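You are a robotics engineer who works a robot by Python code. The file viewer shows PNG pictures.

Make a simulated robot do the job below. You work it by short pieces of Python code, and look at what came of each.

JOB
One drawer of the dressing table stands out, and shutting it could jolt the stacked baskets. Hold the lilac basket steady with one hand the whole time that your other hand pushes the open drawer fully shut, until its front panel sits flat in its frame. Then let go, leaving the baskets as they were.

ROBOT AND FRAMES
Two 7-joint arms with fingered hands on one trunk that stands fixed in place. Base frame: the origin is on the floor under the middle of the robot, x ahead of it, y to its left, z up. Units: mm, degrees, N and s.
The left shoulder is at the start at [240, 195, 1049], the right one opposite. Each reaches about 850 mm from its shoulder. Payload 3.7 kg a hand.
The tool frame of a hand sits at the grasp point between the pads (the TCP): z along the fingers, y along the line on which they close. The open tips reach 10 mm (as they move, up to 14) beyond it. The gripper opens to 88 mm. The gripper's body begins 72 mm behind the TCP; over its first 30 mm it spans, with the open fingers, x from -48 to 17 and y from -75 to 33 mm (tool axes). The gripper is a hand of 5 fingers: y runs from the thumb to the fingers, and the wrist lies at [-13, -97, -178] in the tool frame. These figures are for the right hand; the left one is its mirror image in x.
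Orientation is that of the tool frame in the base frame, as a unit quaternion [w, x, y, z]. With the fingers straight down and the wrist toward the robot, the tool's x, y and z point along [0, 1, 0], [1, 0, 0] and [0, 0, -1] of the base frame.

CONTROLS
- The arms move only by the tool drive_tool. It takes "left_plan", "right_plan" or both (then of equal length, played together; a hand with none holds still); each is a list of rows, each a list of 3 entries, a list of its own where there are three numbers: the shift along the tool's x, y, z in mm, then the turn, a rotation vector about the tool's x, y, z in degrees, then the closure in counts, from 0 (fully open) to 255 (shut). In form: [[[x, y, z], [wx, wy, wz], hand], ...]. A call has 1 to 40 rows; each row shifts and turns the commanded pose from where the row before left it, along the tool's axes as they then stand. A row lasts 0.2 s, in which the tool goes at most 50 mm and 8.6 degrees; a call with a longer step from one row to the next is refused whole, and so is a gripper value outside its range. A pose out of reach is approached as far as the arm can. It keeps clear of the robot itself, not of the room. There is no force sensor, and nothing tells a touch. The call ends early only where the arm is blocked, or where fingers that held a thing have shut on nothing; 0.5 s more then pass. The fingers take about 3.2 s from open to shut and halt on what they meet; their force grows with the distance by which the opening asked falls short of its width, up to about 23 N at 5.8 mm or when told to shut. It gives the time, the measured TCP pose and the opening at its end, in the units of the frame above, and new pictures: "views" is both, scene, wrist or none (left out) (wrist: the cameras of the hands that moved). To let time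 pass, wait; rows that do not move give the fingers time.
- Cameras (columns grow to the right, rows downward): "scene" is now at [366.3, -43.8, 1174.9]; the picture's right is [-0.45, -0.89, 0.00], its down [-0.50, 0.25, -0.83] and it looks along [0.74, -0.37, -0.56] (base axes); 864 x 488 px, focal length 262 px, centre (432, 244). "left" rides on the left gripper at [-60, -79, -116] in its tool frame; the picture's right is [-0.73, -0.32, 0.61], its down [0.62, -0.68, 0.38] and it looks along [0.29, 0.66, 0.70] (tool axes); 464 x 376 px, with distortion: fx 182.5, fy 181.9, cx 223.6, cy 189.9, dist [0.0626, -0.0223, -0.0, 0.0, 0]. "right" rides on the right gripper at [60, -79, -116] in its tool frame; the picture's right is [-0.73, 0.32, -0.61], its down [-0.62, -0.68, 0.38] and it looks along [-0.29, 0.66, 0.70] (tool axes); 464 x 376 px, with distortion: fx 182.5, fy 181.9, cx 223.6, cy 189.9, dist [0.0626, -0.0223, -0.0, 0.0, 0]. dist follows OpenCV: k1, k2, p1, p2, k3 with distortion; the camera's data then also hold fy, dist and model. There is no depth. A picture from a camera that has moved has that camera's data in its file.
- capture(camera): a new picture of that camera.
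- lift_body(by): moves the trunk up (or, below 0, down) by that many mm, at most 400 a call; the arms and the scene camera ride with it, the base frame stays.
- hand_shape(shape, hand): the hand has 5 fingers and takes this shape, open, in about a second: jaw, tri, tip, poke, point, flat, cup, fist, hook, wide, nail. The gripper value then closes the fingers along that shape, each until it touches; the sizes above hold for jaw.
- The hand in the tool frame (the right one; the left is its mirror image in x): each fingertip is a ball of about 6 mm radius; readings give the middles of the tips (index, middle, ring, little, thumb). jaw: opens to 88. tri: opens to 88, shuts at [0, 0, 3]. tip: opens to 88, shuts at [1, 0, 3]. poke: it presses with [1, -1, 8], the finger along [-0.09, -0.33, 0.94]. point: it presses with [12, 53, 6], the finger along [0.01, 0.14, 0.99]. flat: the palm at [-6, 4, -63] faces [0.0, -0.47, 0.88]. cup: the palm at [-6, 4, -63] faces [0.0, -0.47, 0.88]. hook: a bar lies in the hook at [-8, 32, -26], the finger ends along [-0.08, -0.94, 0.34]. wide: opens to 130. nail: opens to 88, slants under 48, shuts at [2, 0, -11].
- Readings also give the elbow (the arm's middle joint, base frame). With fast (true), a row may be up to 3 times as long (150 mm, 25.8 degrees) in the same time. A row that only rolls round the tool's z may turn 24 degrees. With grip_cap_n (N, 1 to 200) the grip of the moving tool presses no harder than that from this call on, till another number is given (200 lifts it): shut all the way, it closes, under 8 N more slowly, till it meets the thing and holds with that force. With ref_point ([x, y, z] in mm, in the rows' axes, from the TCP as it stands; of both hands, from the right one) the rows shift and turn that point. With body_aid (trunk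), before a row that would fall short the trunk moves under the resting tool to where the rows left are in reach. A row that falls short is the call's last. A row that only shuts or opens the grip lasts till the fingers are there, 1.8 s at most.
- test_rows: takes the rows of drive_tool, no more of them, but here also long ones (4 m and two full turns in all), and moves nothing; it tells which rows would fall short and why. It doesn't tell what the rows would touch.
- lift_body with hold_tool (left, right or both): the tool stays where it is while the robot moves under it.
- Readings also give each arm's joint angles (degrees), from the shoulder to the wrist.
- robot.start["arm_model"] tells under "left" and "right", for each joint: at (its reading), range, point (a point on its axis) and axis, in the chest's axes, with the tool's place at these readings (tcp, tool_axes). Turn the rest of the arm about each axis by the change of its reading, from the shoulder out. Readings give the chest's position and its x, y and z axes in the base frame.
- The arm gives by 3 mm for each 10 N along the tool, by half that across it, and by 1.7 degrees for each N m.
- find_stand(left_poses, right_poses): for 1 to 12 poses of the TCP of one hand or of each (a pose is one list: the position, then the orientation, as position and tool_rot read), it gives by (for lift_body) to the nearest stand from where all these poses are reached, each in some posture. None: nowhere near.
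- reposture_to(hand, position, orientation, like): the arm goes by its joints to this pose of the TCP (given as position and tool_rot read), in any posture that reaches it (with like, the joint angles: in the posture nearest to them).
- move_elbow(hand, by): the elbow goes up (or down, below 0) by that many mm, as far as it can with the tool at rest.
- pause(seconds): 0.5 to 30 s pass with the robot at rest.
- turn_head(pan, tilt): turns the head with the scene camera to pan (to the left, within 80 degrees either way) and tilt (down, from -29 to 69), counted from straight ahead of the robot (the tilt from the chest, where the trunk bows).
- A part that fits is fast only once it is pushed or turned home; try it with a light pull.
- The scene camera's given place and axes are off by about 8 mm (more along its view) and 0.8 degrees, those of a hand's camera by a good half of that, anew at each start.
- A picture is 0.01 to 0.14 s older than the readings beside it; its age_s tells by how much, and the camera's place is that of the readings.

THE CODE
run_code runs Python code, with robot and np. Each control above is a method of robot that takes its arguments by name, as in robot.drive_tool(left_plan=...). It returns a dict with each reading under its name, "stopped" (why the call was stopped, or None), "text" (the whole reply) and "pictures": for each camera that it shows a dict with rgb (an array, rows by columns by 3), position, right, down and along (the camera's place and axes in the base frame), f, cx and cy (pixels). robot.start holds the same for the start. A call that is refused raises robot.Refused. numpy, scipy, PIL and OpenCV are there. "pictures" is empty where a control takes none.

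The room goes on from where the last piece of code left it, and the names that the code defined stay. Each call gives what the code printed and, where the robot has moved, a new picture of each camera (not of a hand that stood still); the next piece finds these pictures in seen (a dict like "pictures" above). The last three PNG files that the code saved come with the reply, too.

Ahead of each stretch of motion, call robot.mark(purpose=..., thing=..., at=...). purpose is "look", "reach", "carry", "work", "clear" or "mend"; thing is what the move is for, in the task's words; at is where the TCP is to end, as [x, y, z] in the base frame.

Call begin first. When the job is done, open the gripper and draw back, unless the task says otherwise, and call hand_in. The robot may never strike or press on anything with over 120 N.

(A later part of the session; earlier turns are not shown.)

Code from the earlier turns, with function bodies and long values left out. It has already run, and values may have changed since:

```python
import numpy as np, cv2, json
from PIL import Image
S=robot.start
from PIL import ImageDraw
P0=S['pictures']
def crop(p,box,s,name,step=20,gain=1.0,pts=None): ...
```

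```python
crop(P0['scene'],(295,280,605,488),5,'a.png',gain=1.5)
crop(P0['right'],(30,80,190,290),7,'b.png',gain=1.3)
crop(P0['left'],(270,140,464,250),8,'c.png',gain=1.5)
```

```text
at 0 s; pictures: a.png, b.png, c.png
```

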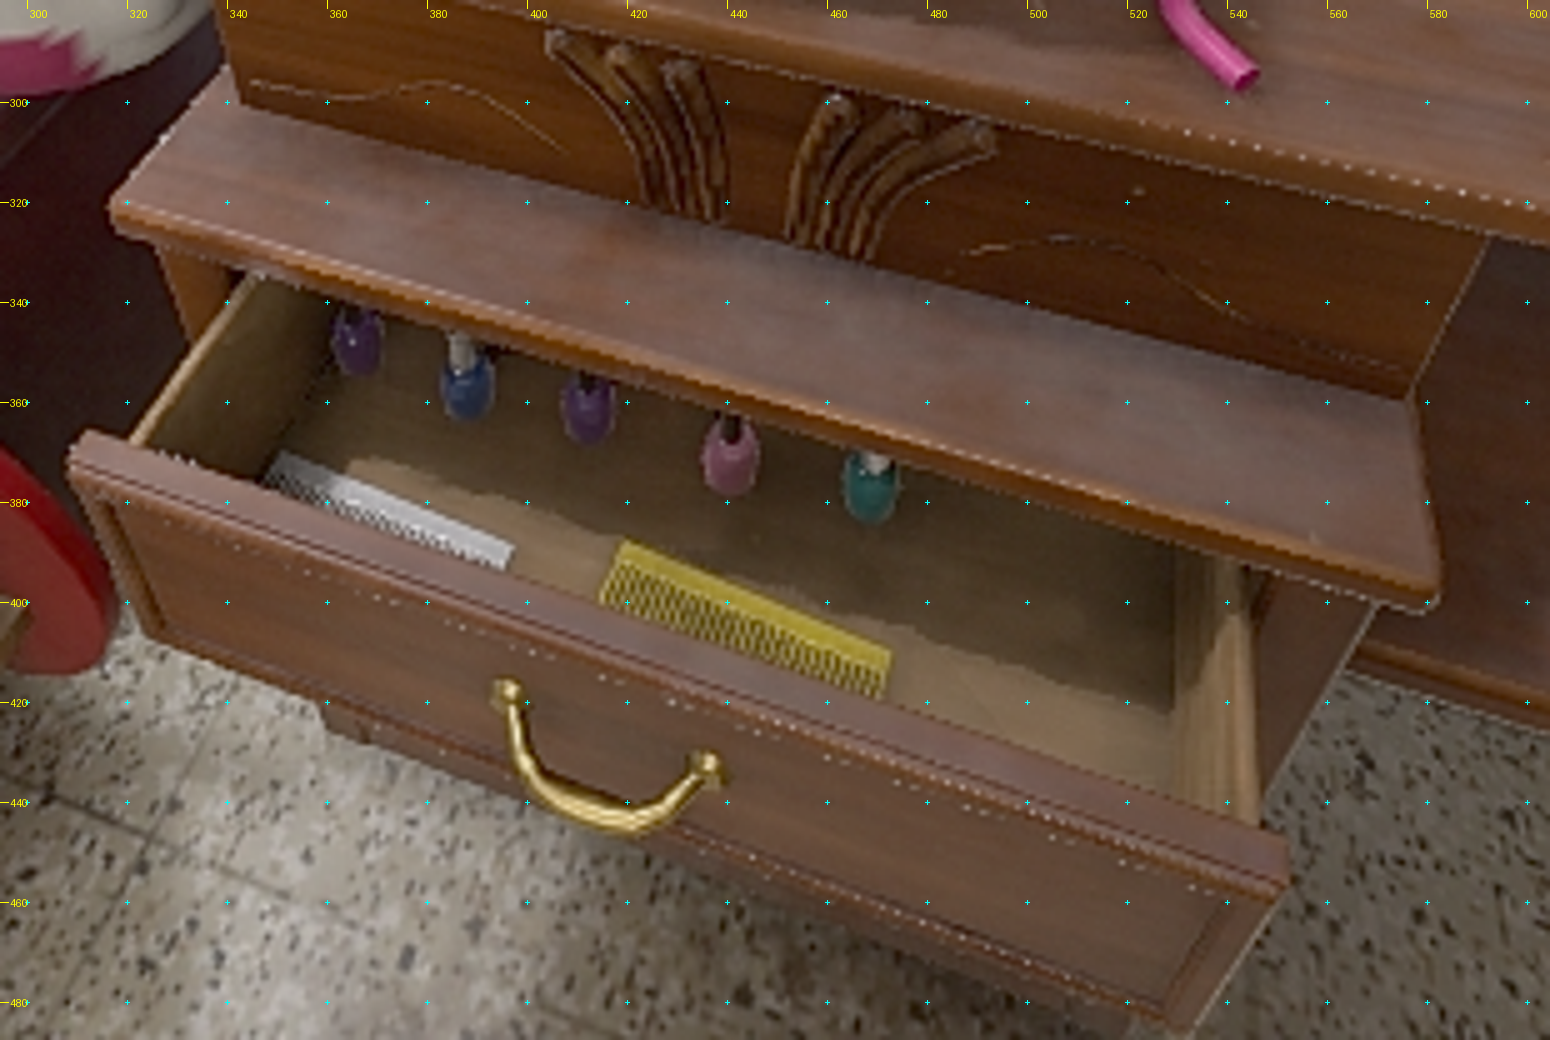

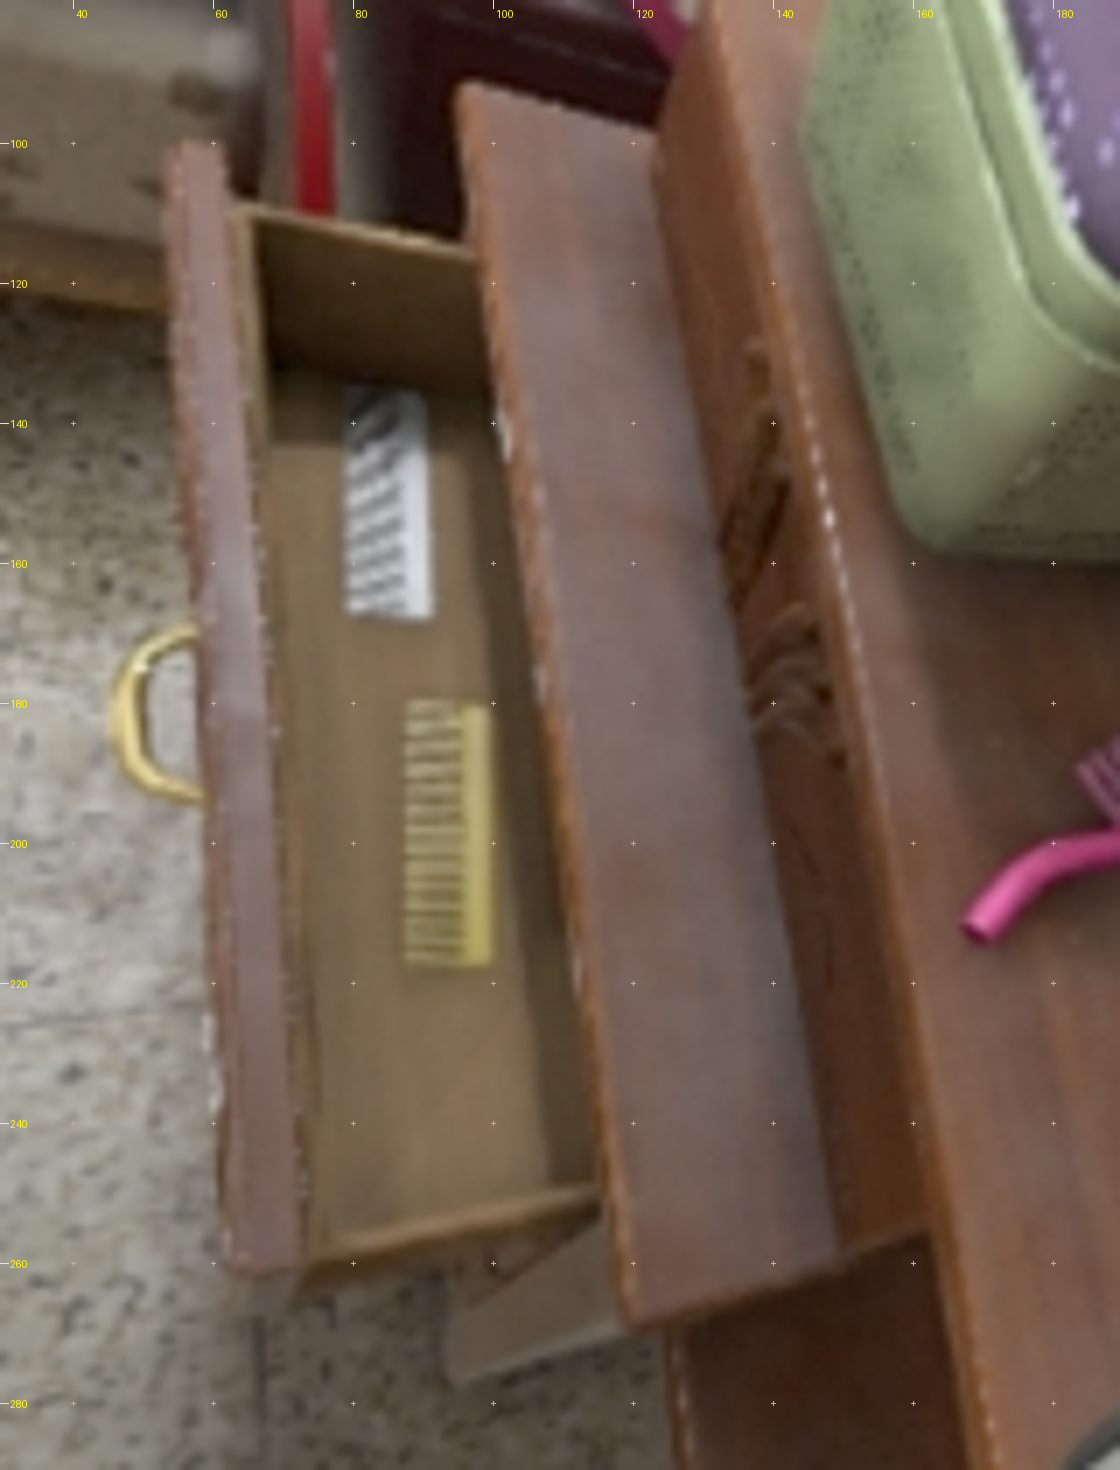

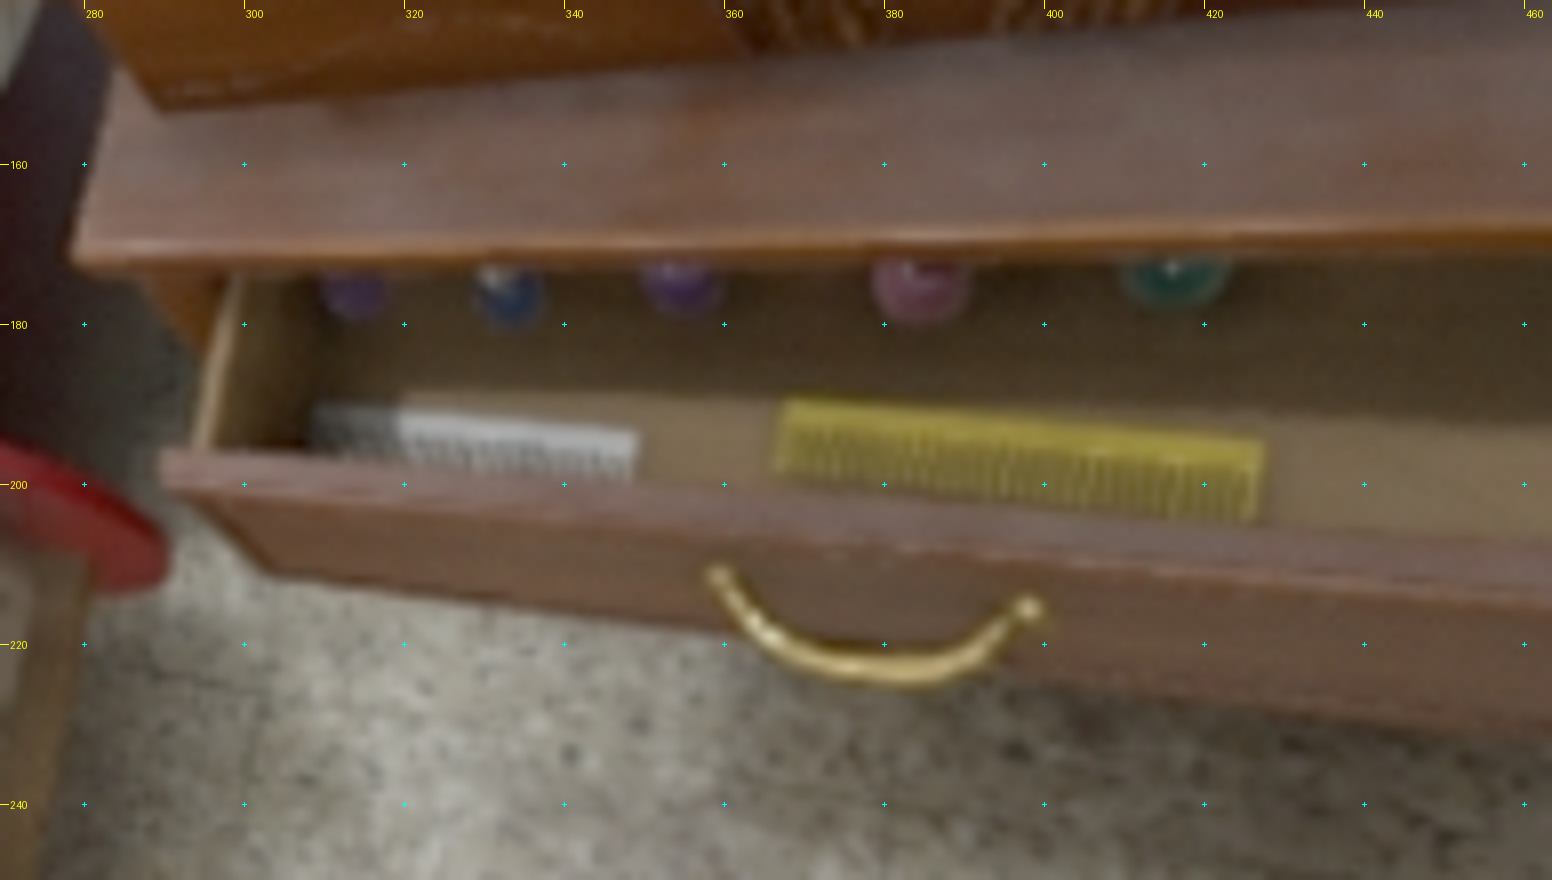

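```python
from scipy.optimize import least_squares
from scipy.spatial.transform import Rotation as Rot
np.set_printoptions(precision=1,suppress=True)
def camR(p):
    R=np.array([p['right'],p['down'],p['along']],float).T
    U,_,Vt=np.linalg.svd(R); return U@Vt
def proj(p,X,adj=None):
    R=camR(p); t=np.array(p['position'],float)
    if adj is not None:
        t=t+R@adj[:3]; R=R@Rot.from_rotvec(np.radians(adj[3:])).as_matrix()
    c=(np.atleast_2d(X)-t)@R
    x=c[:,0]/c[:,2];y=c[:,1]/c[:,2]
    if 'dist' in p and p['dist'] is not None:
        r2=x*x+y*y;k=1+p['dist'][0]*r2+p['dist'][1]*r2*r2;x=x*k;y=y*k
    return np.c_[p['f']*x+p['cx']-.5,p.get('fy',p['f'])*y+p['cy']-.5]
def ray(p,uv,adj=None):
    R=camR(p); t=np.array(p['position'],float)
    if adj is not None:
        t=t+R@adj[:3]; R=R@Rot.from_rotvec(np.radians(adj[3:])).as_matrix()
    xd=(uv[0]+.5-p['cx'])/p['f'];yd=(uv[1]+.5-p['cy'])/p.get('fy',p['f']);x,y=xd,yd
    if 'dist' in p and p['dist'] is not None:
        for i in range(30):
            r2=x*x+y*y;k=1+p['dist'][0]*r2+p['dist'][1]*r2*r2;x=xd/k;y=yd/k
    d=R@np.array([x,y,1]);return t,d/np.linalg.norm(d)
def tri(rays):
    A=np.zeros((3,3));b=np.zeros(3)
    for t,d in rays:
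        M=np.eye(3)-np.outer(d,d);A+=M;b+=M@t
    return np.linalg.solve(A,b)
def cp(box,s): return lambda X,Y:(box[0]+X/s-.5,box[1]+Y/s-.5)
s1=cp((300,120),7);r1=cp((110,0),8);l1=cp((250,0),7)
s2=cp((295,280),5);r2=cp((30,80),7);l2=cp((270,140),8)
obs={
'top_corner':{'scene':s1(121,962),'right':r1(150,512),'left':l1(110,955)},
'ledge_L':{'scene':s2(112,203),'right':r2(463,86),'left':l2(76,250)},
'ledge_R':{'scene':s2(1438,582),'right':r2(636,1320)},
'riser_L':{'scene':s2(241,103),'right':r2(655,178),'left':l2(160,113)},
'riser_R':{'scene':s2(1408,402),'right':r2(840,1258)},
'dr_TLb':{'scene':s2(88,430),'right':r2(220,143),'left':l2(163,451)},
'dr_TRb':{'scene':s2(1286,842),'right':r2(303,1268)},
'dr_TRf':{'scene':s2(1286,884),'right':r2(224,1272)},
'dr_BL':{'scene':s2(148,636),'left':l2(268,575)},
'h_L':{'scene':s2(507,691),'left':l2(719,575)},
'h_R':{'scene':s2(706,765),'left':l2(1028,608)},
'h_mid':{'scene':s2(585,812),'left':l2(870,668),'right':r2(124,715)},
'ycombL':{'scene':s2(623,539),'right':r2(491,706),'left':l2(786,399)},
'ycombR':{'scene':s2(892,652),'right':r2(491,964),'left':l2(1265,441)},
'wcombR':{'scene':s2(514,548),'right':r2(433,619),'left':l2(638,432)},
'brush_end':{'scene':s2(1246,80),'right':r2(976,933)},
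'hole1':{'scene':s1(403,372),'left':l1(213,458),'right':r1(470,245)},
'hole4':{'scene':s1(538,384),'left':l1(339,400)},
'hole7':{'scene':s1(680,397),'left':l1(484,331),'right':r1(543,462)},
'hole9':{'scene':s1(775,408),'left':l1(591,283)},
'hole11':{'scene':s1(876,415),'left':l1(711,226),'right':r1(594,612)},
'hole15':{'scene':s1(1085,436),'left':l1(984,104),'right':r1(646,777)},
'hole15b':{'scene':s1(1081,488),'left':l1(977,163),'right':r1(625,814)},
'lil_FL':{'scene':s1(284,272),'left':l1(95,428),'right':r1(486,92)},
'Lh1':{'scene':s1(502,233),'left':l1(184,235),'right':r1(797,365)},
'Lh3':{'scene':s1(464,254),'left':l1(171,283),'right':r1(737,329)},
'g_TR':{'scene':s1(1085,772),'left':l1(1003,444)},
'g_BR':{'scene':s1(1050,1055),'left':l1(964,705)},
}
cams=['scene','right','left'];names=list(obs)
X0=np.array([tri([ray(P0[c],uv) for c,uv in obs[n].items()]) for n in names])
def res(v):
    adj=v[:18].reshape(3,6);X=v[18:].reshape(-1,3);r=[]
    for i,n in enumerate(names):
        for c,uv in obs[n].items(): r+=list((proj(P0[c],X[i],adj[cams.index(c)])[0]-uv)/0.6)
    sig=np.array([[5,5,8,.5,.5,.5],[3,3,4,.3,.3,.3],[3,3,4,.3,.3,.3]])
    return np.r_[r,(adj/sig).ravel()]
sol=least_squares(res,np.r_[np.zeros(18),X0.ravel()],loss='soft_l1')
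ADJ=dict(zip(cams,sol.x[:18].reshape(3,6)));XX=dict(zip(names,sol.x[18:].reshape(-1,3)))
print({k:np.round(v,2).tolist() for k,v in ADJ.items()})
for i,n in enumerate(names): print(n,X0[i],XX[n],[np.round(proj(P0[c],XX[n],ADJ[c])[0]-uv,1).tolist() for c,uv in obs[n].items()])
```

```text
{'scene': [0.59, 3.75, -2.11, 0.05, 0.45, 0.47], 'right': [-0.61, -0.17, 1.24, 0.11, -0.15, -0.12], 'left': [-0.69, -1.36, -1.71, 0.07, 0.11, -0.07]}
top_corner [978.9 -25.9 768.4] [971.3 -28.6 773.8] [[0.2, 0.2], [0.2, -0.3], [-0.1, 0.1]]
ledge_L [914.7  18.7 618.7] [905.4  14.8 627.8] [[-0.2, -0.0], [0.3, -0.2], [0.6, 0.3]]
ledge_R [ 462.9 -429.6  632.9] [ 459.6 -428.7  630.5] [[-0.1, -0.1], [-0.1, 0.2]]
riser_L [959.8 -59.  612.9] [951.8 -61.3 620.9] [[0.4, 0.3], [0.1, -0.4], [-0.3, -0.0]]
riser_R [ 520.2 -485.5  632.3] [ 516.5 -484.   631.8] [[0.1, 0.1], [0.1, -0.2]]
dr_TLb [803.   48.9 596.3] [797.7  45.5 602.6] [[-0.4, -0.2], [-0.3, 0.6], [0.2, -0.4]]
dr_TRb [ 432.5 -323.5  600.8] [ 429.9 -322.4  597.9] [[0.0, 0.0], [0.0, -0.1]]
dr_TRf [ 420.6 -305.8  617.7] [ 418.6 -303.6  616.9] [[0.3, 0.3], [0.3, -1.1]]
dr_BL [773.3  55.  463.7] [777.8  53.9 453.2] [[0.1, -0.1], [-0.1, 0.3]]
h_L [632.3 -90.4 545.8] [637.  -94.1 528.3] [[0.0, -0.0], [-0.0, 0.1]]
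h_R [ 566.5 -152.8  553. ] [ 570.5 -158.7  530.6] [[0.1, -0.0], [-0.0, 0.1]]
h_mid [ 584.5 -106.5  519.3] [ 582.  -107.4  521.6] [[0.1, -0.2], [-0.4, -0.2], [-0.5, 0.8]]
ycombL [ 716.8 -182.6  442.1] [ 712.2 -183.2  449.1] [[-0.1, -0.1], [-0.2, 0.3], [0.0, -0.1]]
ycombR [ 600.2 -280.9  444.6] [ 596.8 -280.3  450.4] [[-0.1, -0.0], [0.1, -0.0], [0.1, 0.1]]
wcombR [ 741.3 -128.   440.2] [ 736.4 -129.   447.3] [[-0.1, -0.2], [-0.1, 0.3], [0.0, 0.2]]
brush_end [ 607.1 -428.6  780.3] [ 602.  -426.7  782. ] [[0.0, 0.0], [0.0, -0.0]]
hole1 [ 881.3 -142.3 1001.8] [ 875.8 -143.8 1003.7] [[-0.2, -0.1], [0.2, 0.0], [-0.0, 0.1]]
hole4 [ 828.9 -164.3 1013.2] [ 846.9 -174.  1003.9] [[-0.0, 0.0], [0.0, -0.0]]
hole7 [ 823.4 -203.8 1002.3] [ 818.8 -204.8 1003.9] [[0.1, 0.0], [-0.1, -0.0], [-0.1, 0.0]]
hole9 [ 781.1 -211.3 1014.6] [ 798.3 -223.8 1004.4] [[0.1, -0.1], [-0.1, 0.1]]
hole11 [ 784.8 -244.  1003.1] [ 780.3 -244.8 1004.6] [[0.1, -0.0], [-0.2, -0.1], [-0.2, 0.1]]
hole15 [ 746.8 -284.9 1002.7] [ 742.7 -285.4 1004.1] [[0.1, 0.1], [-0.1, -0.1], [-0.0, -0.0]]
hole15b [ 748.9 -285.3  987.8] [ 744.8 -285.7  989.2] [[-0.2, 0.1], [0.1, -0.1], [-0.0, 0.0]]
lil_FL [ 908.9 -120.3 1025.5] [ 903.6 -122.1 1027. ] [[0.2, -0.0], [0.1, 0.8], [0.4, -0.3]]
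Lh1 [1012.9 -209.2 1000.6] [1004.1 -210.  1003.4] [[-0.2, 0.0], [0.1, -0.2], [-0.1, 0.1]]
Lh3 [ 992.1 -190.4 1001.1] [ 983.8 -191.6 1003.8] [[-0.0, -0.1], [0.0, 0.0], [-0.0, 0.1]]
g_TR [ 720.3 -269.5  924.6] [ 737.4 -287.   906.8] [[-0.1, 0.1], [0.1, -0.1]]
g_BR [ 731.1 -269.4  819.1] [ 749.3 -287.3  794.5] [[-0.1, 0.1], [0.1, -0.1]]
at 0 s; pictures: none, as the robot has not moved
```

```python
U=np.array([1,1,0])/2**.5;N=np.array([1,-1,0])/2**.5;Z=np.array([0,0,1.])
F=np.array([U,N,Z])
def toF(X): return np.asarray(X)@F.T
def frF(a,d,z): return a*U+d*N+z*Z
for n in names: print(n,toF(XX[n]))
def hit(p,uv,nrm,val,adj=None):
    t,d=ray(p,uv,adj);return t+d*(val-t@nrm)/(d@nrm)
print('rim')
rim_s=[(284,272),(330,290),(500,302),(700,320),(900,337),(1100,354),(1180,351),(1235,330),(1270,260),(1295,195),(1240,178),(1000,163),(700,145),(560,140),(500,158),(400,207)]
rim_r=[(486,92),(495,170),(560,370),(620,560),(680,725),(730,795),(800,840),(950,888),(1120,938),(1142,910),(1050,680),(950,440),(895,345),(700,205),(540,105)]
for zz in (1027,1031):
  print(zz)
  print(np.array([toF(hit(P0['scene'],s1(*q),Z,zz,ADJ['scene']))[:2] for q in rim_s]).round().tolist())
  print(np.array([toF(hit(P0['right'],r1(*q),Z,zz,ADJ['right']))[:2] for q in rim_r]).round().tolist())
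print('frame')
for q in [(1378,603),(1265,795)]: 
    for a in (36,40,46): print(q,toF(hit(P0['scene'],s2(*q),U,a,ADJ['scene'])))
for q in [(155,245),(190,340)]: 
    for a in (636,626): print(q,toF(hit(P0['scene'],s2(*q),U,a,ADJ['scene'])))
for q in [(135,275),(200,360)]: 
    for a in (636,626): print(q,toF(hit(P0['left'],l2(*q),U,a,ADJ['left'])))
for q in [(167,160),(224,1265),(180,145),(220,143),(303,1268)]: print(toF(hit(P0['right'],r2(*q),Z,600,ADJ['right'])))
for q in [(70,470),(1286,884),(70,450),(1286,868)]: print(toF(hit(P0['scene'],s2(*q),Z,600,ADJ['scene'])))
for q in [(70,470),(1286,884),(148,636),(1185,1035),(112,500),(1232,895),(1160,1000)]: print(toF(hit(P0['scene'],s2(*q),N,510,ADJ['scene'])))
crop(P0['scene'],(500,360,620,488),10,'a.png',gain=1.8,step=10)
crop(P0['right'],(50,230,140,290),14,'b.png',gain=1.8,step=10)
```

```text
top_corner [666.6 707.  773.8]
ledge_L [650.7 629.8 627.8]
ledge_R [ 21.9 628.1 630.5]
riser_L [629.7 716.3 620.9]
riser_R [ 23.  707.5 631.8]
dr_TLb [596.2 531.9 602.6]
dr_TRb [ 76.  531.9 597.9]
dr_TRf [ 81.3 510.7 616.9]
dr_BL [588.1 511.8 453.2]
h_L [383.9 516.9 528.3]
h_R [291.2 515.6 530.6]
h_mid [335.6 487.5 521.6]
ycombL [374.1 633.1 449.1]
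ycombR [223.8 620.2 450.4]
wcombR [429.5 611.9 447.3]
brush_end [123.9 727.4 782. ]
hole1 [ 517.6  720.9 1003.7]
hole4 [ 475.8  721.8 1003.9]
hole7 [ 434.2  723.8 1003.9]
hole9 [ 406.2  722.7 1004.4]
hole11 [ 378.7  724.9 1004.6]
hole15 [ 323.3  727.  1004.1]
hole15b [324.6 728.7 989.2]
lil_FL [ 552.6  725.3 1027. ]
Lh1 [ 561.5  858.5 1003.4]
Lh3 [ 560.2  831.2 1003.8]
g_TR [318.4 724.4 906.8]
g_BR [326.7 733.  794.5]
rim
1027
[[553.0, 725.0], [531.0, 714.0], [482.0, 718.0], [425.0, 719.0], [371.0, 721.0], [320.0, 723.0], [301.0, 731.0], [291.0, 752.0], [292.0, 817.0], [296.0, 893.0], [316.0, 910.0], [397.0, 907.0], [504.0, 902.0], [554.0, 894.0], [561.0, 864.0], [559.0, 797.0]]
[[550.0, 724.0], [513.0, 718.0], [437.0, 719.0], [371.0, 720.0], [317.0, 723.0], [299.0, 733.0], [291.0, 754.0], [293.0, 810.0], [297.0, 890.0], [314.0, 910.0], [413.0, 907.0], [523.0, 901.0], [562.0, 889.0], [567.0, 804.0], [562.0, 744.0]]
1031
[[544.0, 713.0], [523.0, 702.0], [475.0, 706.0], [419.0, 707.0], [367.0, 709.0], [317.0, 711.0], [299.0, 719.0], [290.0, 739.0], [291.0, 803.0], [294.0, 876.0], [314.0, 893.0], [392.0, 890.0], [496.0, 885.0], [545.0, 878.0], [552.0, 848.0], [550.0, 783.0]]
[[540.0, 720.0], [504.0, 714.0], [430.0, 715.0], [364.0, 716.0], [312.0, 719.0], [294.0, 729.0], [286.0, 749.0], [288.0, 805.0], [292.0, 883.0], [308.0, 903.0], [406.0, 900.0], [514.0, 894.0], [552.0, 882.0], [557.0, 798.0], [553.0, 740.0]]
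frame
(1378, 603) [ 36.  629.  602.3]
(1378, 603) [ 40.  621.8 614.3]
(1378, 603) [ 46.  611.  632.3]
(1265, 795) [ 36.  629.1 411.2]
(1265, 795) [ 40.  621.9 427.3]
(1265, 795) [ 46.  611.1 451.3]
(155, 245) [636.  634.3 594.2]
(155, 245) [626.  625.8 608.4]
(190, 340) [636.  635.3 509.3]
(190, 340) [626.  626.8 525.5]
(135, 275) [636.  634.  591.4]
(135, 275) [626.  623.5 612.4]
(200, 360) [636.  630.1 485.4]
(200, 360) [626.  619.7 509.6]
[584.5 513.9 600. ]
[ 83.2 510.4 600. ]
[594.9 518.7 600. ]
[601.3 532.8 600. ]
[ 75.7 531.8 600. ]
[591.9 514.4 600. ]
[ 77.3 517.9 600. ]
[598.2 522.3 600. ]
[ 77.1 522.8 600. ]
[584.8 510.  611.1]
[ 82.4 510.  619.5]
[585.7 510.  458.2]
[ 82.3 510.  454.4]
[567.  510.  596.3]
[ 95.  510.  596.8]
[ 97.2 510.  480.5]
at 0 s; pictures: a.png, b.png
```

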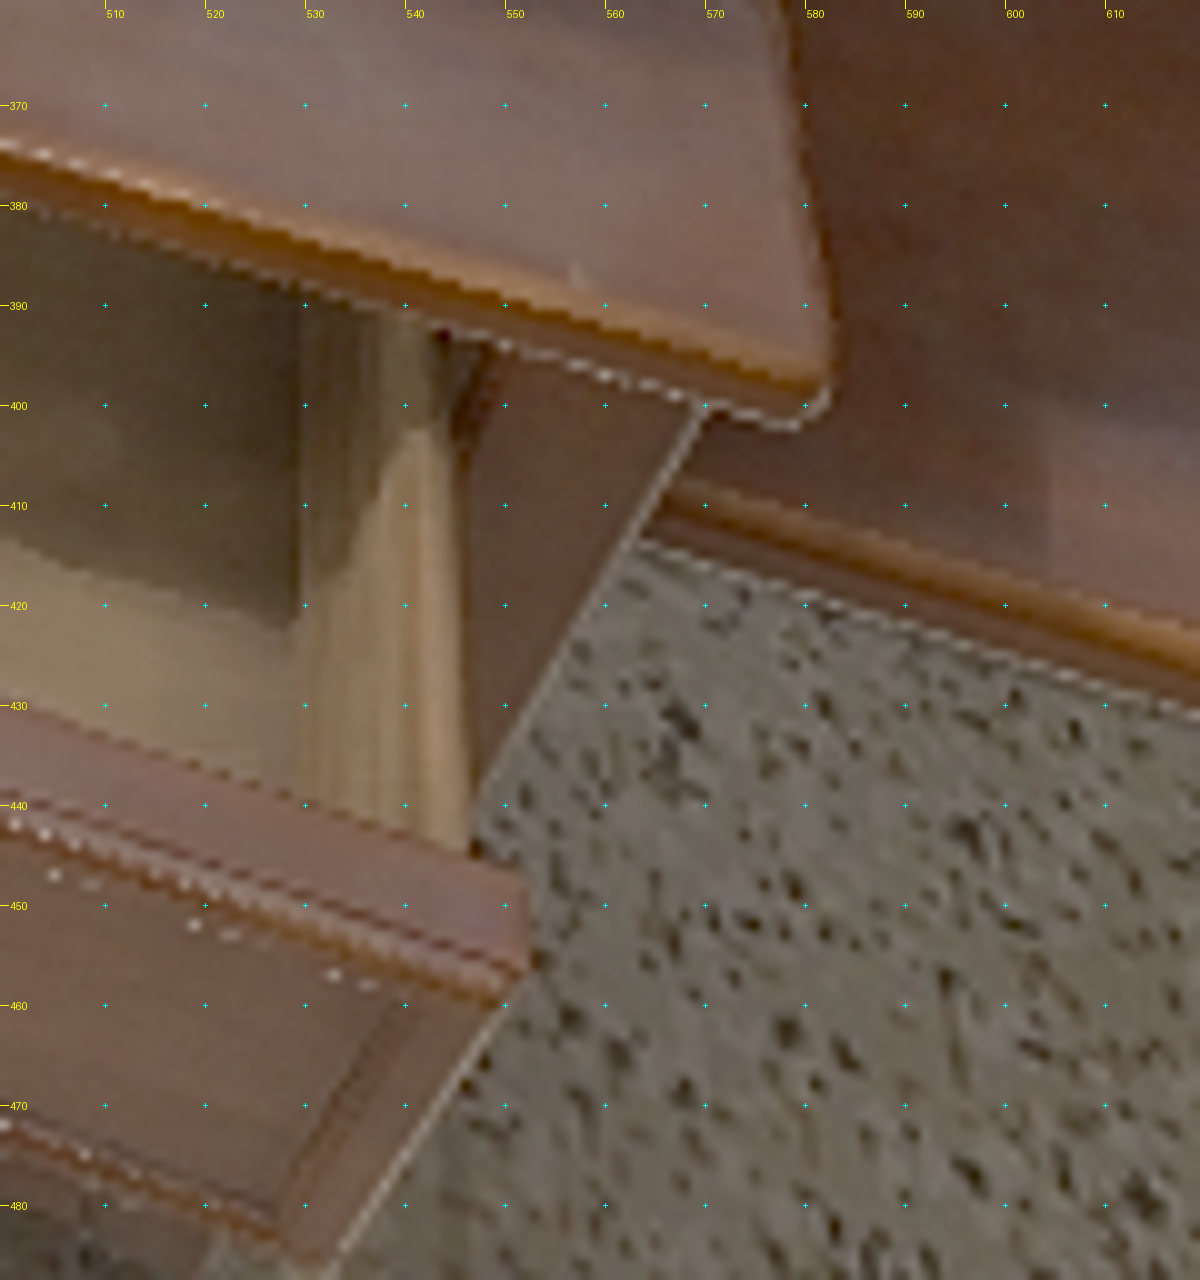

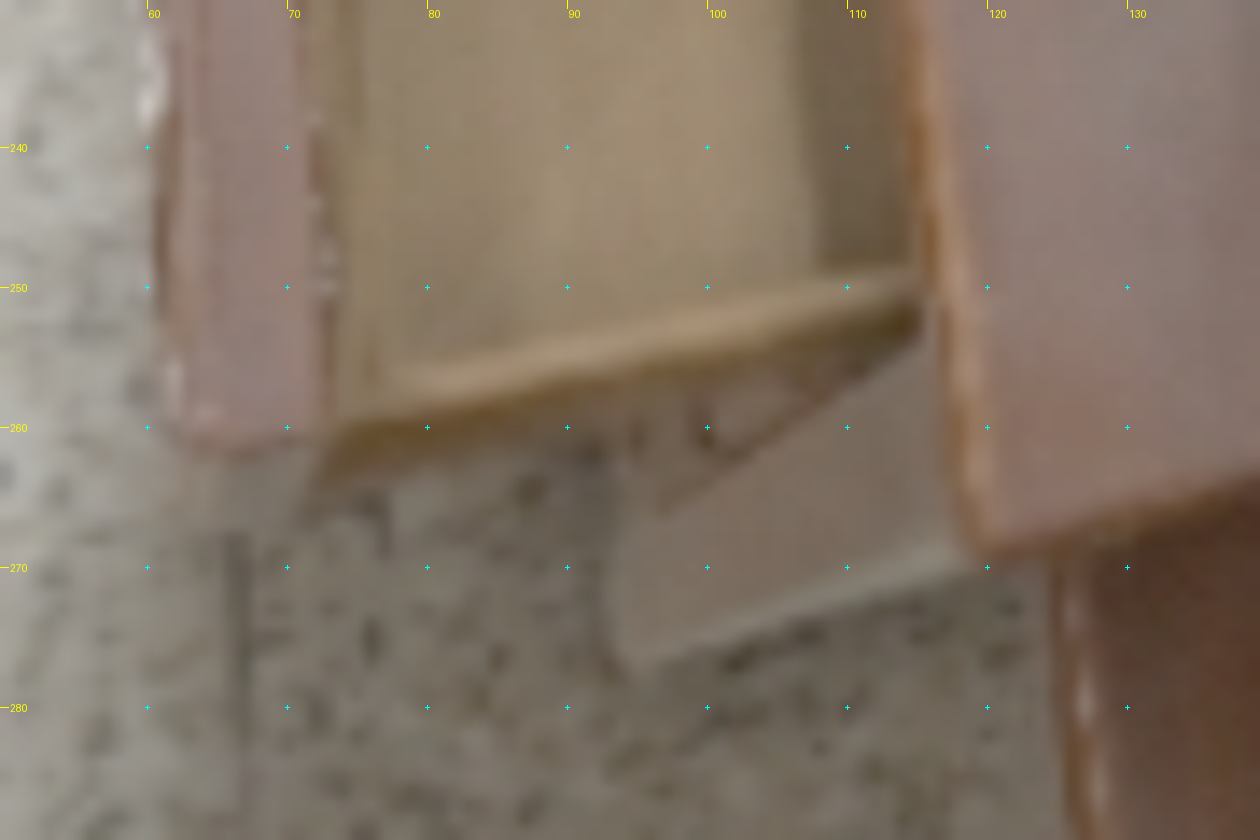

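```python
from scipy.spatial.transform import Slerp
def q2R(q): return Rot.from_quat([q[1],q[2],q[3],q[0]])
def R2q(R): q=R.as_quat(); return [q[3],q[0],q[1],q[2]]
def ori(tilt,yaw=0):
    n=Rot.from_euler('z',yaw,degrees=True).apply(N);t=np.radians(tilt)
    z=n*np.sin(t)-Z*np.cos(t);y=n*np.cos(t)+Z*np.sin(t)
    return Rot.from_matrix(np.array([np.cross(y,z),y,z]).T)
def rows_from(p,R,poses,grips):
    out=[]
    for (p1,R1),g in zip(poses,grips):
        out.append([R.inv().apply(p1-p).tolist(),np.degrees((R.inv()*R1).as_rotvec()).tolist(),int(g)]);p,R=p1,R1
    return out
def bez(ctrl,R0,R1,n,rot_end=0.85):
    from math import comb
    ctrl=np.array(ctrl);k=len(ctrl)-1;tt=np.linspace(0,1,400)
    C=sum(comb(k,i)*((1-tt)**(k-i)*tt**i)[:,None]*ctrl[i] for i in range(k+1))
    L=np.r_[0,np.cumsum(np.linalg.norm(np.diff(C,axis=0),axis=1))]
    s=(1-np.cos(np.pi*np.arange(1,n+1)/n))/2
    sl=Slerp([0,1],Rot.concatenate([R0,R1]))
    return [(np.array([np.interp(x*L[-1],L,C[:,j]) for j in range(3)]),sl(min(1,x/rot_end))) for x in s]
pL=np.array(S['left_position']);RL=q2R(S['left_tool_rot']);pR=np.array(S['right_position']);RR=q2R(S['right_tool_rot'])
RLg=ori(20,1.8); RRp=ori(40)
print(toF(RLg.as_matrix().T*100))
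gL=frF(425,723,1012)
preL=gL-65*RLg.apply([0,0,1])
preR=frF(235,465,505)
n=26
posesL=bez([pL,frF(420,600,1150),preL],RL,RLg,n,1.0)
posesR=bez([pR,frF(130,440,850),frF(225,425,560),preR],RR,RRp,n,0.9)
rowsL=rows_from(pL,RL,posesL,np.linspace(0,70,n));rowsR=rows_from(pR,RR,posesR,[0]*n)
print(max(np.linalg.norm(r[0]) for r in rowsL),max(np.linalg.norm(r[0]) for r in rowsR))
t=robot.test_rows(left_plan=rowsL,right_plan=rowsR);print(t)
rl=rowsL+rows_from(preL,RLg,[(gL,RLg)]*2,[70,70]);rr=rowsR+rows_from(preR,RRp,[(preR,RRp),(frF(235,645,505),RRp)],[0,0])
t=robot.test_rows(left_plan=rl,right_plan=rr);print(t)
```

```text
[[100.   -3.1  -0. ]
 [  3.   93.9  34.2]
 [  1.1  34.2 -94. ]]
25.11211250389864 41.95505867721189
{'stopped': None, 'text': 'right hand would fall short: row 7, 8, 9, 10, 11, 12, 13, 14, 15, 16, 17, 18, 19, 20, 21, 22, 23, 24, 25 (row 7: joint 4 at its end (1 is at the shoulder); short by 29.0 mm and 3.0 degrees; the last pose is in reach with the trunk moved by 50.0 mm; with body_aid the robot looks for a place from which the rows are in reach)\nleft fingertips at the last pose, as now bent (base frame): [[826.0, -232.0, 1087.0], [836.0, -222.0, 1086.0], [845.0, -211.0, 1089.0], [849.0, -197.0, 1103.0], [760.0, -163.0, 1054.0]]\nright fingertips at the last pose, as now bent (base frame): [[526.0, -186.0, 535.0], [517.0, -197.0, 535.0], [506.0, -206.0, 537.0], [488.0, -206.0, 548.0], [469.0, -136.0, 472.0]]', 'right hand would fall short': 'row 7, 8, 9, 10, 11, 12, 13, 14, 15, 16, 17, 18, 19, 20, 21, 22, 23, 24, 25 (row 7: joint 4 at its end (1 is at the shoulder); short by 29.0 mm and 3.0 degrees; the last pose is in reach with the trunk moved by 50.0 mm; with body_aid the robot looks for a place from which the rows are in reach)', 'left fingertips at the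 last pose, as now bent (base frame)': [[826.0, -232.0, 1087.0], [836.0, -222.0, 1086.0], [845.0, -211.0, 1089.0], [849.0, -197.0, 1103.0], [760.0, -163.0, 1054.0]], 'right fingertips at the last pose, as now bent (base frame)': [[526.0, -186.0, 535.0], [517.0, -197.0, 535.0], [506.0, -206.0, 537.0], [488.0, -206.0, 548.0], [469.0, -136.0, 472.0]], 'pictures': {}}
{'stopped': None, 'text': 'right hand would fall short: row 7, 8, 9, 10, 11, 12, 13, 14, 15, 16, 17, 18, 19, 20, 21, 22, 23, 24, 25, 26, 27, 28 (row 7: joint 4 at its end (1 is at the shoulder); short by 29.0 mm and 3.0 degrees; another posture of the arm reaches the last pose; with body_aid the robot looks for a place from which the rows are in reach)\nleft fingertips at the last pose, as now bent (base frame): [[842.0, -247.0, 1026.0], [852.0, -237.0, 1025.0], [861.0, -226.0, 1028.0], [865.0, -212.0, 1042.0], [776.0, -178.0, 993.0]]\nright fingertips at the last pose, as now bent (base frame): [[653.0, -313.0, 535.0], [644.0, -324.0, 535.0], [633.0, -333.0, 537.0], [616.0, -334.0, 548.0], [596.0, -263.0, 472.0]]', 'right hand would fall short': 'row 7, 8, 9, 10, 11, 12, 13, 14, 15, 16, 17, 18, 19, 20, 21, 22, 23, 24, 25, 26, 27, 28 (row 7: joint 4 at its end (1 is at the shoulder); short by 29.0 mm and 3.0 degrees; another posture of the arm reaches the last pose; with body_aid the robot looks for a place from which the rows are in reach)', 'left fingertips at the last pose, as now bent (base frame)': [[842.0, -247.0, 1026.0], [852.0, -237.0, 1025.0], [861.0, -226.0, 1028.0], [865.0, -212.0, 1042.0], [776.0, -178.0, 993.0]], 'right fingertips at the last pose, as now bent (base frame)': [[653.0, -313.0, 535.0], [644.0, -324.0, 535.0], [633.0, -333.0, 537.0], [616.0, -334.0, 548.0], [596.0, -263.0, 472.0]], 'pictures':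 {}}
at 0 s; pictures: scene
```

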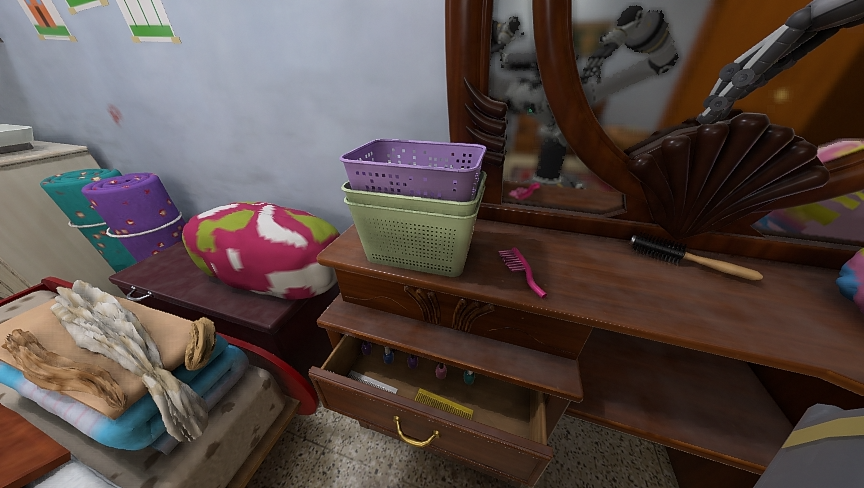

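```python
def pathR(n,ctrl,tilt=40,yaw=0):
    ps=[p for p,_ in bez(ctrl,RR,RR,n)]
    s=(1-np.cos(np.pi*np.arange(1,n+1)/n))/2
    sm=lambda x:(lambda y:y*y*(3-2*y))(np.clip(x,0,1))
    return [(p,ori(tilt*sm((x-0.35)/0.65),45+(yaw-45)*sm(x/0.95))) for p,x in zip(ps,s)]
n=28
posesL=bez([pL,frF(430,600,1150),preL],RL,RLg,n,1.0)
rowsL=rows_from(pL,RL,posesL,np.linspace(0,70,n))
ctrl=[pR,frF(240,690,950),frF(260,450,740),preR]
posesR=pathR(n,ctrl)
sh=np.array([240,-195,1049.])
for (p,R),(pl,_) in zip(posesR,posesL):
    w=p+R.apply([-13,-97,-178]);print(toF(p),toF(w),round(np.linalg.norm(w-sh)),toF(pl))
rowsR=rows_from(pR,RR,posesR,[0]*n)
print(max(np.linalg.norm(r[0]) for r in rowsR),max(np.linalg.norm(r[1]) for r in rowsR))
rl=rowsL+rows_from(preL,RLg,[(gL,RLg)]*2,[70,70]);rr=rowsR+rows_from(preR,RRp,[(preR,RRp),(frF(235,645,505),RRp)],[0,0])
t=robot.test_rows(left_plan=rl,right_plan=rr);print(t['text'])
```

```text
[  22.2  600.  1135.8] [ -55.5  540.6 1313.8] 363 [ 403.5  302.  1169. ]
[  27.2  601.9 1131.5] [ -50.6  542.5 1309.5] 360 [ 403.9  305.9 1168.8]
[  35.4  605.  1124.3] [ -42.3  545.4 1302.3] 355 [ 404.4  312.4 1168.3]
[  46.6  608.8 1114.1] [ -30.9  548.9 1292.1] 348 [ 405.2  321.3 1167.7]
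[  60.6  612.8 1100.7] [ -16.4  552.3 1278.7] 339 [ 406.2  332.5 1166.9]
[  77.   616.5 1084.1] [   0.9  554.9 1262.1] 328 [ 407.3  345.9 1165.8]
[  95.3  619.1 1064.2] [  20.6  555.9 1242.2] 315 [ 408.6  361.4 1164.5]
[ 115.   619.8 1040.9] [  42.2  554.3 1218.9] 300 [ 410.1  378.7 1162.8]
[ 135.1  617.9 1014.5] [  65.   549.7 1192.5] 283 [ 411.6  397.6 1160.8]
[154.9 613.  985.1] [  88.1  541.4 1163.1] 266 [ 413.2  417.8 1158.5]
[173.5 604.8 953.3] [ 110.8  529.6 1131.3] 250 [ 414.8  439.2 1155.8]
[190.2 593.7 919.6] [ 131.8  513.6 1096.9] 234 [ 416.4  461.4 1152.6]
[204.7 580.1 884.6] [ 149.4  491.1 1058.6] 218 [ 417.9  484.1 1149. ]
[216.7 564.8 848.7] [ 164.4  463.4 1016.8] 207 [ 419.4  507.  1144.8]
[226.2 548.6 812.5] [177.6 432.7 972. ] 207 [ 420.8  529.9 1140.2]
[233.3 532.4 776.3] [189.5 401.3 925.1] 221 [ 422.   552.3 1135.1]
[238.3 517.  740.6] [200.2 371.4 877.1] 249 [ 423.1  574.  1129.5]
[241.5 503.  705.7] [209.5 344.9 829.3] 285 [ 423.9  594.7 1123.4]
[243.  490.9 672.1] [217.  322.8 783.2] 324 [ 424.6  614.1 1117. ]
[243.4 481.1 640.2] [222.4 305.5 740.2] 363 [ 425.   632.  1110.4]
[242.7 473.8 610.7] [225.6 292.9 701.4] 398 [ 425.3  648.1 1103.6]
[241.5 468.9 584. ] [226.9 284.4 667.7] 429 [ 425.3  662.1 1096.9]
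[240.  466.  560.5] [226.7 279.3 639.6] 454 [ 425.2  674.1 1090.5]
[238.5 464.6 540.9] [225.5 276.8 617.1] 474 [ 425.   683.8 1084.8]
[237.1 464.3 525.3] [224.1 275.9 600. ] 489 [ 424.7  691.3 1079.9]
[235.9 464.5 514.1] [222.9 275.9 588.2] 500 [ 424.5  696.6 1076.2]
[235.2 464.9 507.3] [222.2 276.1 581.3] 506 [ 424.4  699.7 1073.9]
[235. 465. 505.] [222.  276.3 579. ] 508 [ 424.3  700.8 1073.1]
40.78238498875068 5.981796975489938
right hand would fall short: row 11, 12, 13, 14, 15, 16, 17, 18, 19, 20, 21, 22, 23, 24, 25, 26, 27, 28, 29, 30 (row 11: joint 4 at its end (1 is at the shoulder); short by 15.0 mm and 1.0 degrees; another posture of the arm reaches the last pose; with body_aid the robot looks for a place from which the rows are in reach)
left fingertips at the last pose, as now bent (base frame): [[842.0, -247.0, 1026.0], [852.0, -237.0, 1025.0], [861.0, -226.0, 1028.0], [865.0, -212.0, 1042.0], [777.0, -178.0, 993.0]]
right fingertips at the last pose, as now bent (base frame): [[653.0, -313.0, 535.0], [644.0, -324.0, 535.0], [633.0, -333.0, 537.0], [616.0, -334.0, 548.0], [596.0, -263.0, 472.0]]
at 0 s; pictures: scene
```

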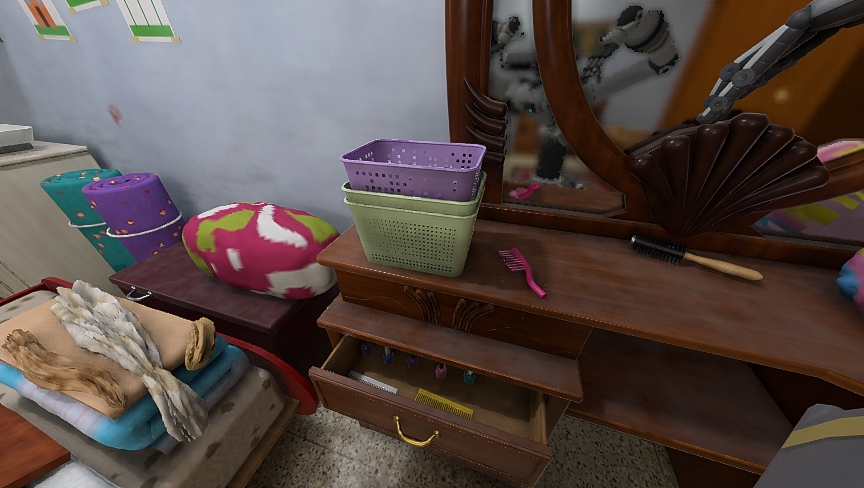

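```python
from scipy.interpolate import CubicSpline
sm=lambda x:(lambda y:y*y*(3-2*y))(np.clip(x,0,1))
def prof(n,ramp=0.25):
    t=(np.arange(n)+.5)/n;v=np.minimum(1,np.minimum(t,1-t)/ramp);v=np.sin(v*np.pi/2);return np.cumsum(v)/v.sum()
def spl(W,n,ramp=0.25):
    W=np.array(W,float);u=np.r_[0,np.cumsum(np.linalg.norm(np.diff(W,axis=0),axis=1))]
    C=CubicSpline(u,W,bc_type='natural')(np.linspace(0,u[-1],500));L=np.r_[0,np.cumsum(np.linalg.norm(np.diff(C,axis=0),axis=1))]
    s=prof(n,ramp);return [np.array([np.interp(x*L[-1],L,C[:,j]) for j in range(3)]) for x in s],s
n=26
W=[pR,frF(150,635,1020),frF(255,620,880),frF(272,560,750),frF(255,485,650),preR]
ps,s=spl(W,n)
posesR=[(p,ori(40*sm((x-0.45)/0.55),45-45*sm(x/0.9))) for p,x in zip(ps,s)]
posesL=bez([pL,frF(430,600,1150),preL],RL,RLg,n,1.0)
rowsL=rows_from(pL,RL,posesL,np.linspace(0,70,n))
for (p,R),(pl,_) in zip(posesR,posesL):
    w=p+R.apply([-13,-97,-178]);print(toF(p),toF(w),round(np.linalg.norm(w-sh)),toF(pl))
rowsR=rows_from(pR,RR,posesR,[0]*n)
print(max(np.linalg.norm(r[0]) for r in rowsR),max(np.linalg.norm(r[1]) for r in rowsR))
rl=rowsL+rows_from(preL,RLg,[(gL,RLg)]*2,[70,70]);rr=rowsR+rows_from(preR,RRp,[(preR,RRp),(frF(235,645,505),RRp)],[0,0])
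t=robot.test_rows(left_plan=rl,right_plan=rr);print(t['text'])
```

```text
[  23.8  600.4 1134.4] [ -54.   541.  1312.4] 362 [ 403.5  302.2 1169. ]
[  33.2  603.8 1126.2] [ -44.5  544.2 1304.2] 356 [ 403.9  306.8 1168.7]
[  48.4  609.  1113. ] [ -29.   549.1 1291. ] 347 [ 404.6  314.2 1168.2]
[  68.3  615.7 1095.6] [  -8.3  554.8 1273.6] 336 [ 405.5  324.5 1167.5]
[  91.9  622.8 1074.6] [  16.6  560.3 1252.6] 325 [ 406.6  337.4 1166.5]
[ 117.6  629.4 1051. ] [  44.4  564.4 1229. ] 314 [ 407.9  352.8 1165.2]
[ 143.8  634.2 1026.1] [  73.4  566.2 1204.1] 304 [ 409.4  370.5 1163.6]
[ 169.5  636.6 1000.3] [ 102.5  565.3 1178.3] 297 [ 411.   390.1 1161.6]
[194.3 636.5 973.5] [ 131.2  561.7 1151.5] 291 [ 412.7  411.5 1159.3]
[217.3 633.9 945.2] [ 158.6  555.6 1123.2] 288 [ 414.4  434.2 1156.4]
[237.4 628.8 915.3] [ 183.5  547.1 1093.3] 287 [ 416.1  457.9 1153.1]
[253.6 621.  883.5] [ 204.8  536.1 1061.5] 287 [ 417.8  482.3 1149.3]
[264.6 610.6 850.3] [ 220.1  520.2 1026.7] 285 [ 419.4  507.  1144.8]
[270.8 597.5 816.8] [229.9 497.7 988.9] 281 [ 420.9  531.6 1139.8]
[273.1 581.4 784.1] [235.8 469.4 949.4] 279 [ 422.2  555.7 1134.3]
[272.2 562.2 753.1] [239.  436.4 909.1] 281 [ 423.3  578.9 1128.1]
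[269.  539.9 724.4] [240.4 399.9 868.8] 291 [ 424.2  600.9 1121.5]
[264.2 516.6 696.7] [240.5 363.3 827.9] 309 [ 424.8  621.2 1114.5]
[258.4 495.1 667.8] [239.3 330.2 784.9] 337 [ 425.2  639.6 1107.2]
[252.5 478.9 635.6] [237.1 304.7 738.9] 372 [ 425.3  655.9 1100. ]
[247.3 470.1 601.7] [234.  289.  692.9] 410 [ 425.3  669.7 1092.9]
[243.  466.3 569.9] [230.  281.  652.2] 444 [ 425.1  681.  1086.5]
[239.6 465.2 542.8] [226.6 277.6 619.8] 472 [ 424.8  689.8 1080.9]
[237.1 465.  522.2] [224.1 276.5 596.9] 492 [ 424.6  695.9 1076.7]
[235.5 465.  509.4] [222.5 276.3 583.4] 504 [ 424.4  699.6 1074. ]
[235. 465. 505.] [222.  276.3 579. ] 508 [ 424.3  700.8 1073.1]
36.51999804532348 5.604795264717375
right hand would fall short: row 18, 19, 20, 21, 22, 23, 24, 25, 26, 27, 28 (row 18: joint 2, 6 at its end (1 is at the shoulder); short by 19.0 mm and 3.0 degrees; another posture of the arm reaches the last pose; with body_aid the robot looks for a place from which the rows are in reach)
left fingertips at the last pose, as now bent (base frame): [[842.0, -247.0, 1026.0], [853.0, -238.0, 1025.0], [861.0, -227.0, 1028.0], [865.0, -212.0, 1042.0], [777.0, -179.0, 993.0]]
right fingertips at the last pose, as now bent (base frame): [[653.0, -314.0, 535.0], [644.0, -325.0, 535.0], [633.0, -333.0, 537.0], [616.0, -334.0, 548.0], [596.0, -263.0, 472.0]]
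at 0 s; pictures: scene
```

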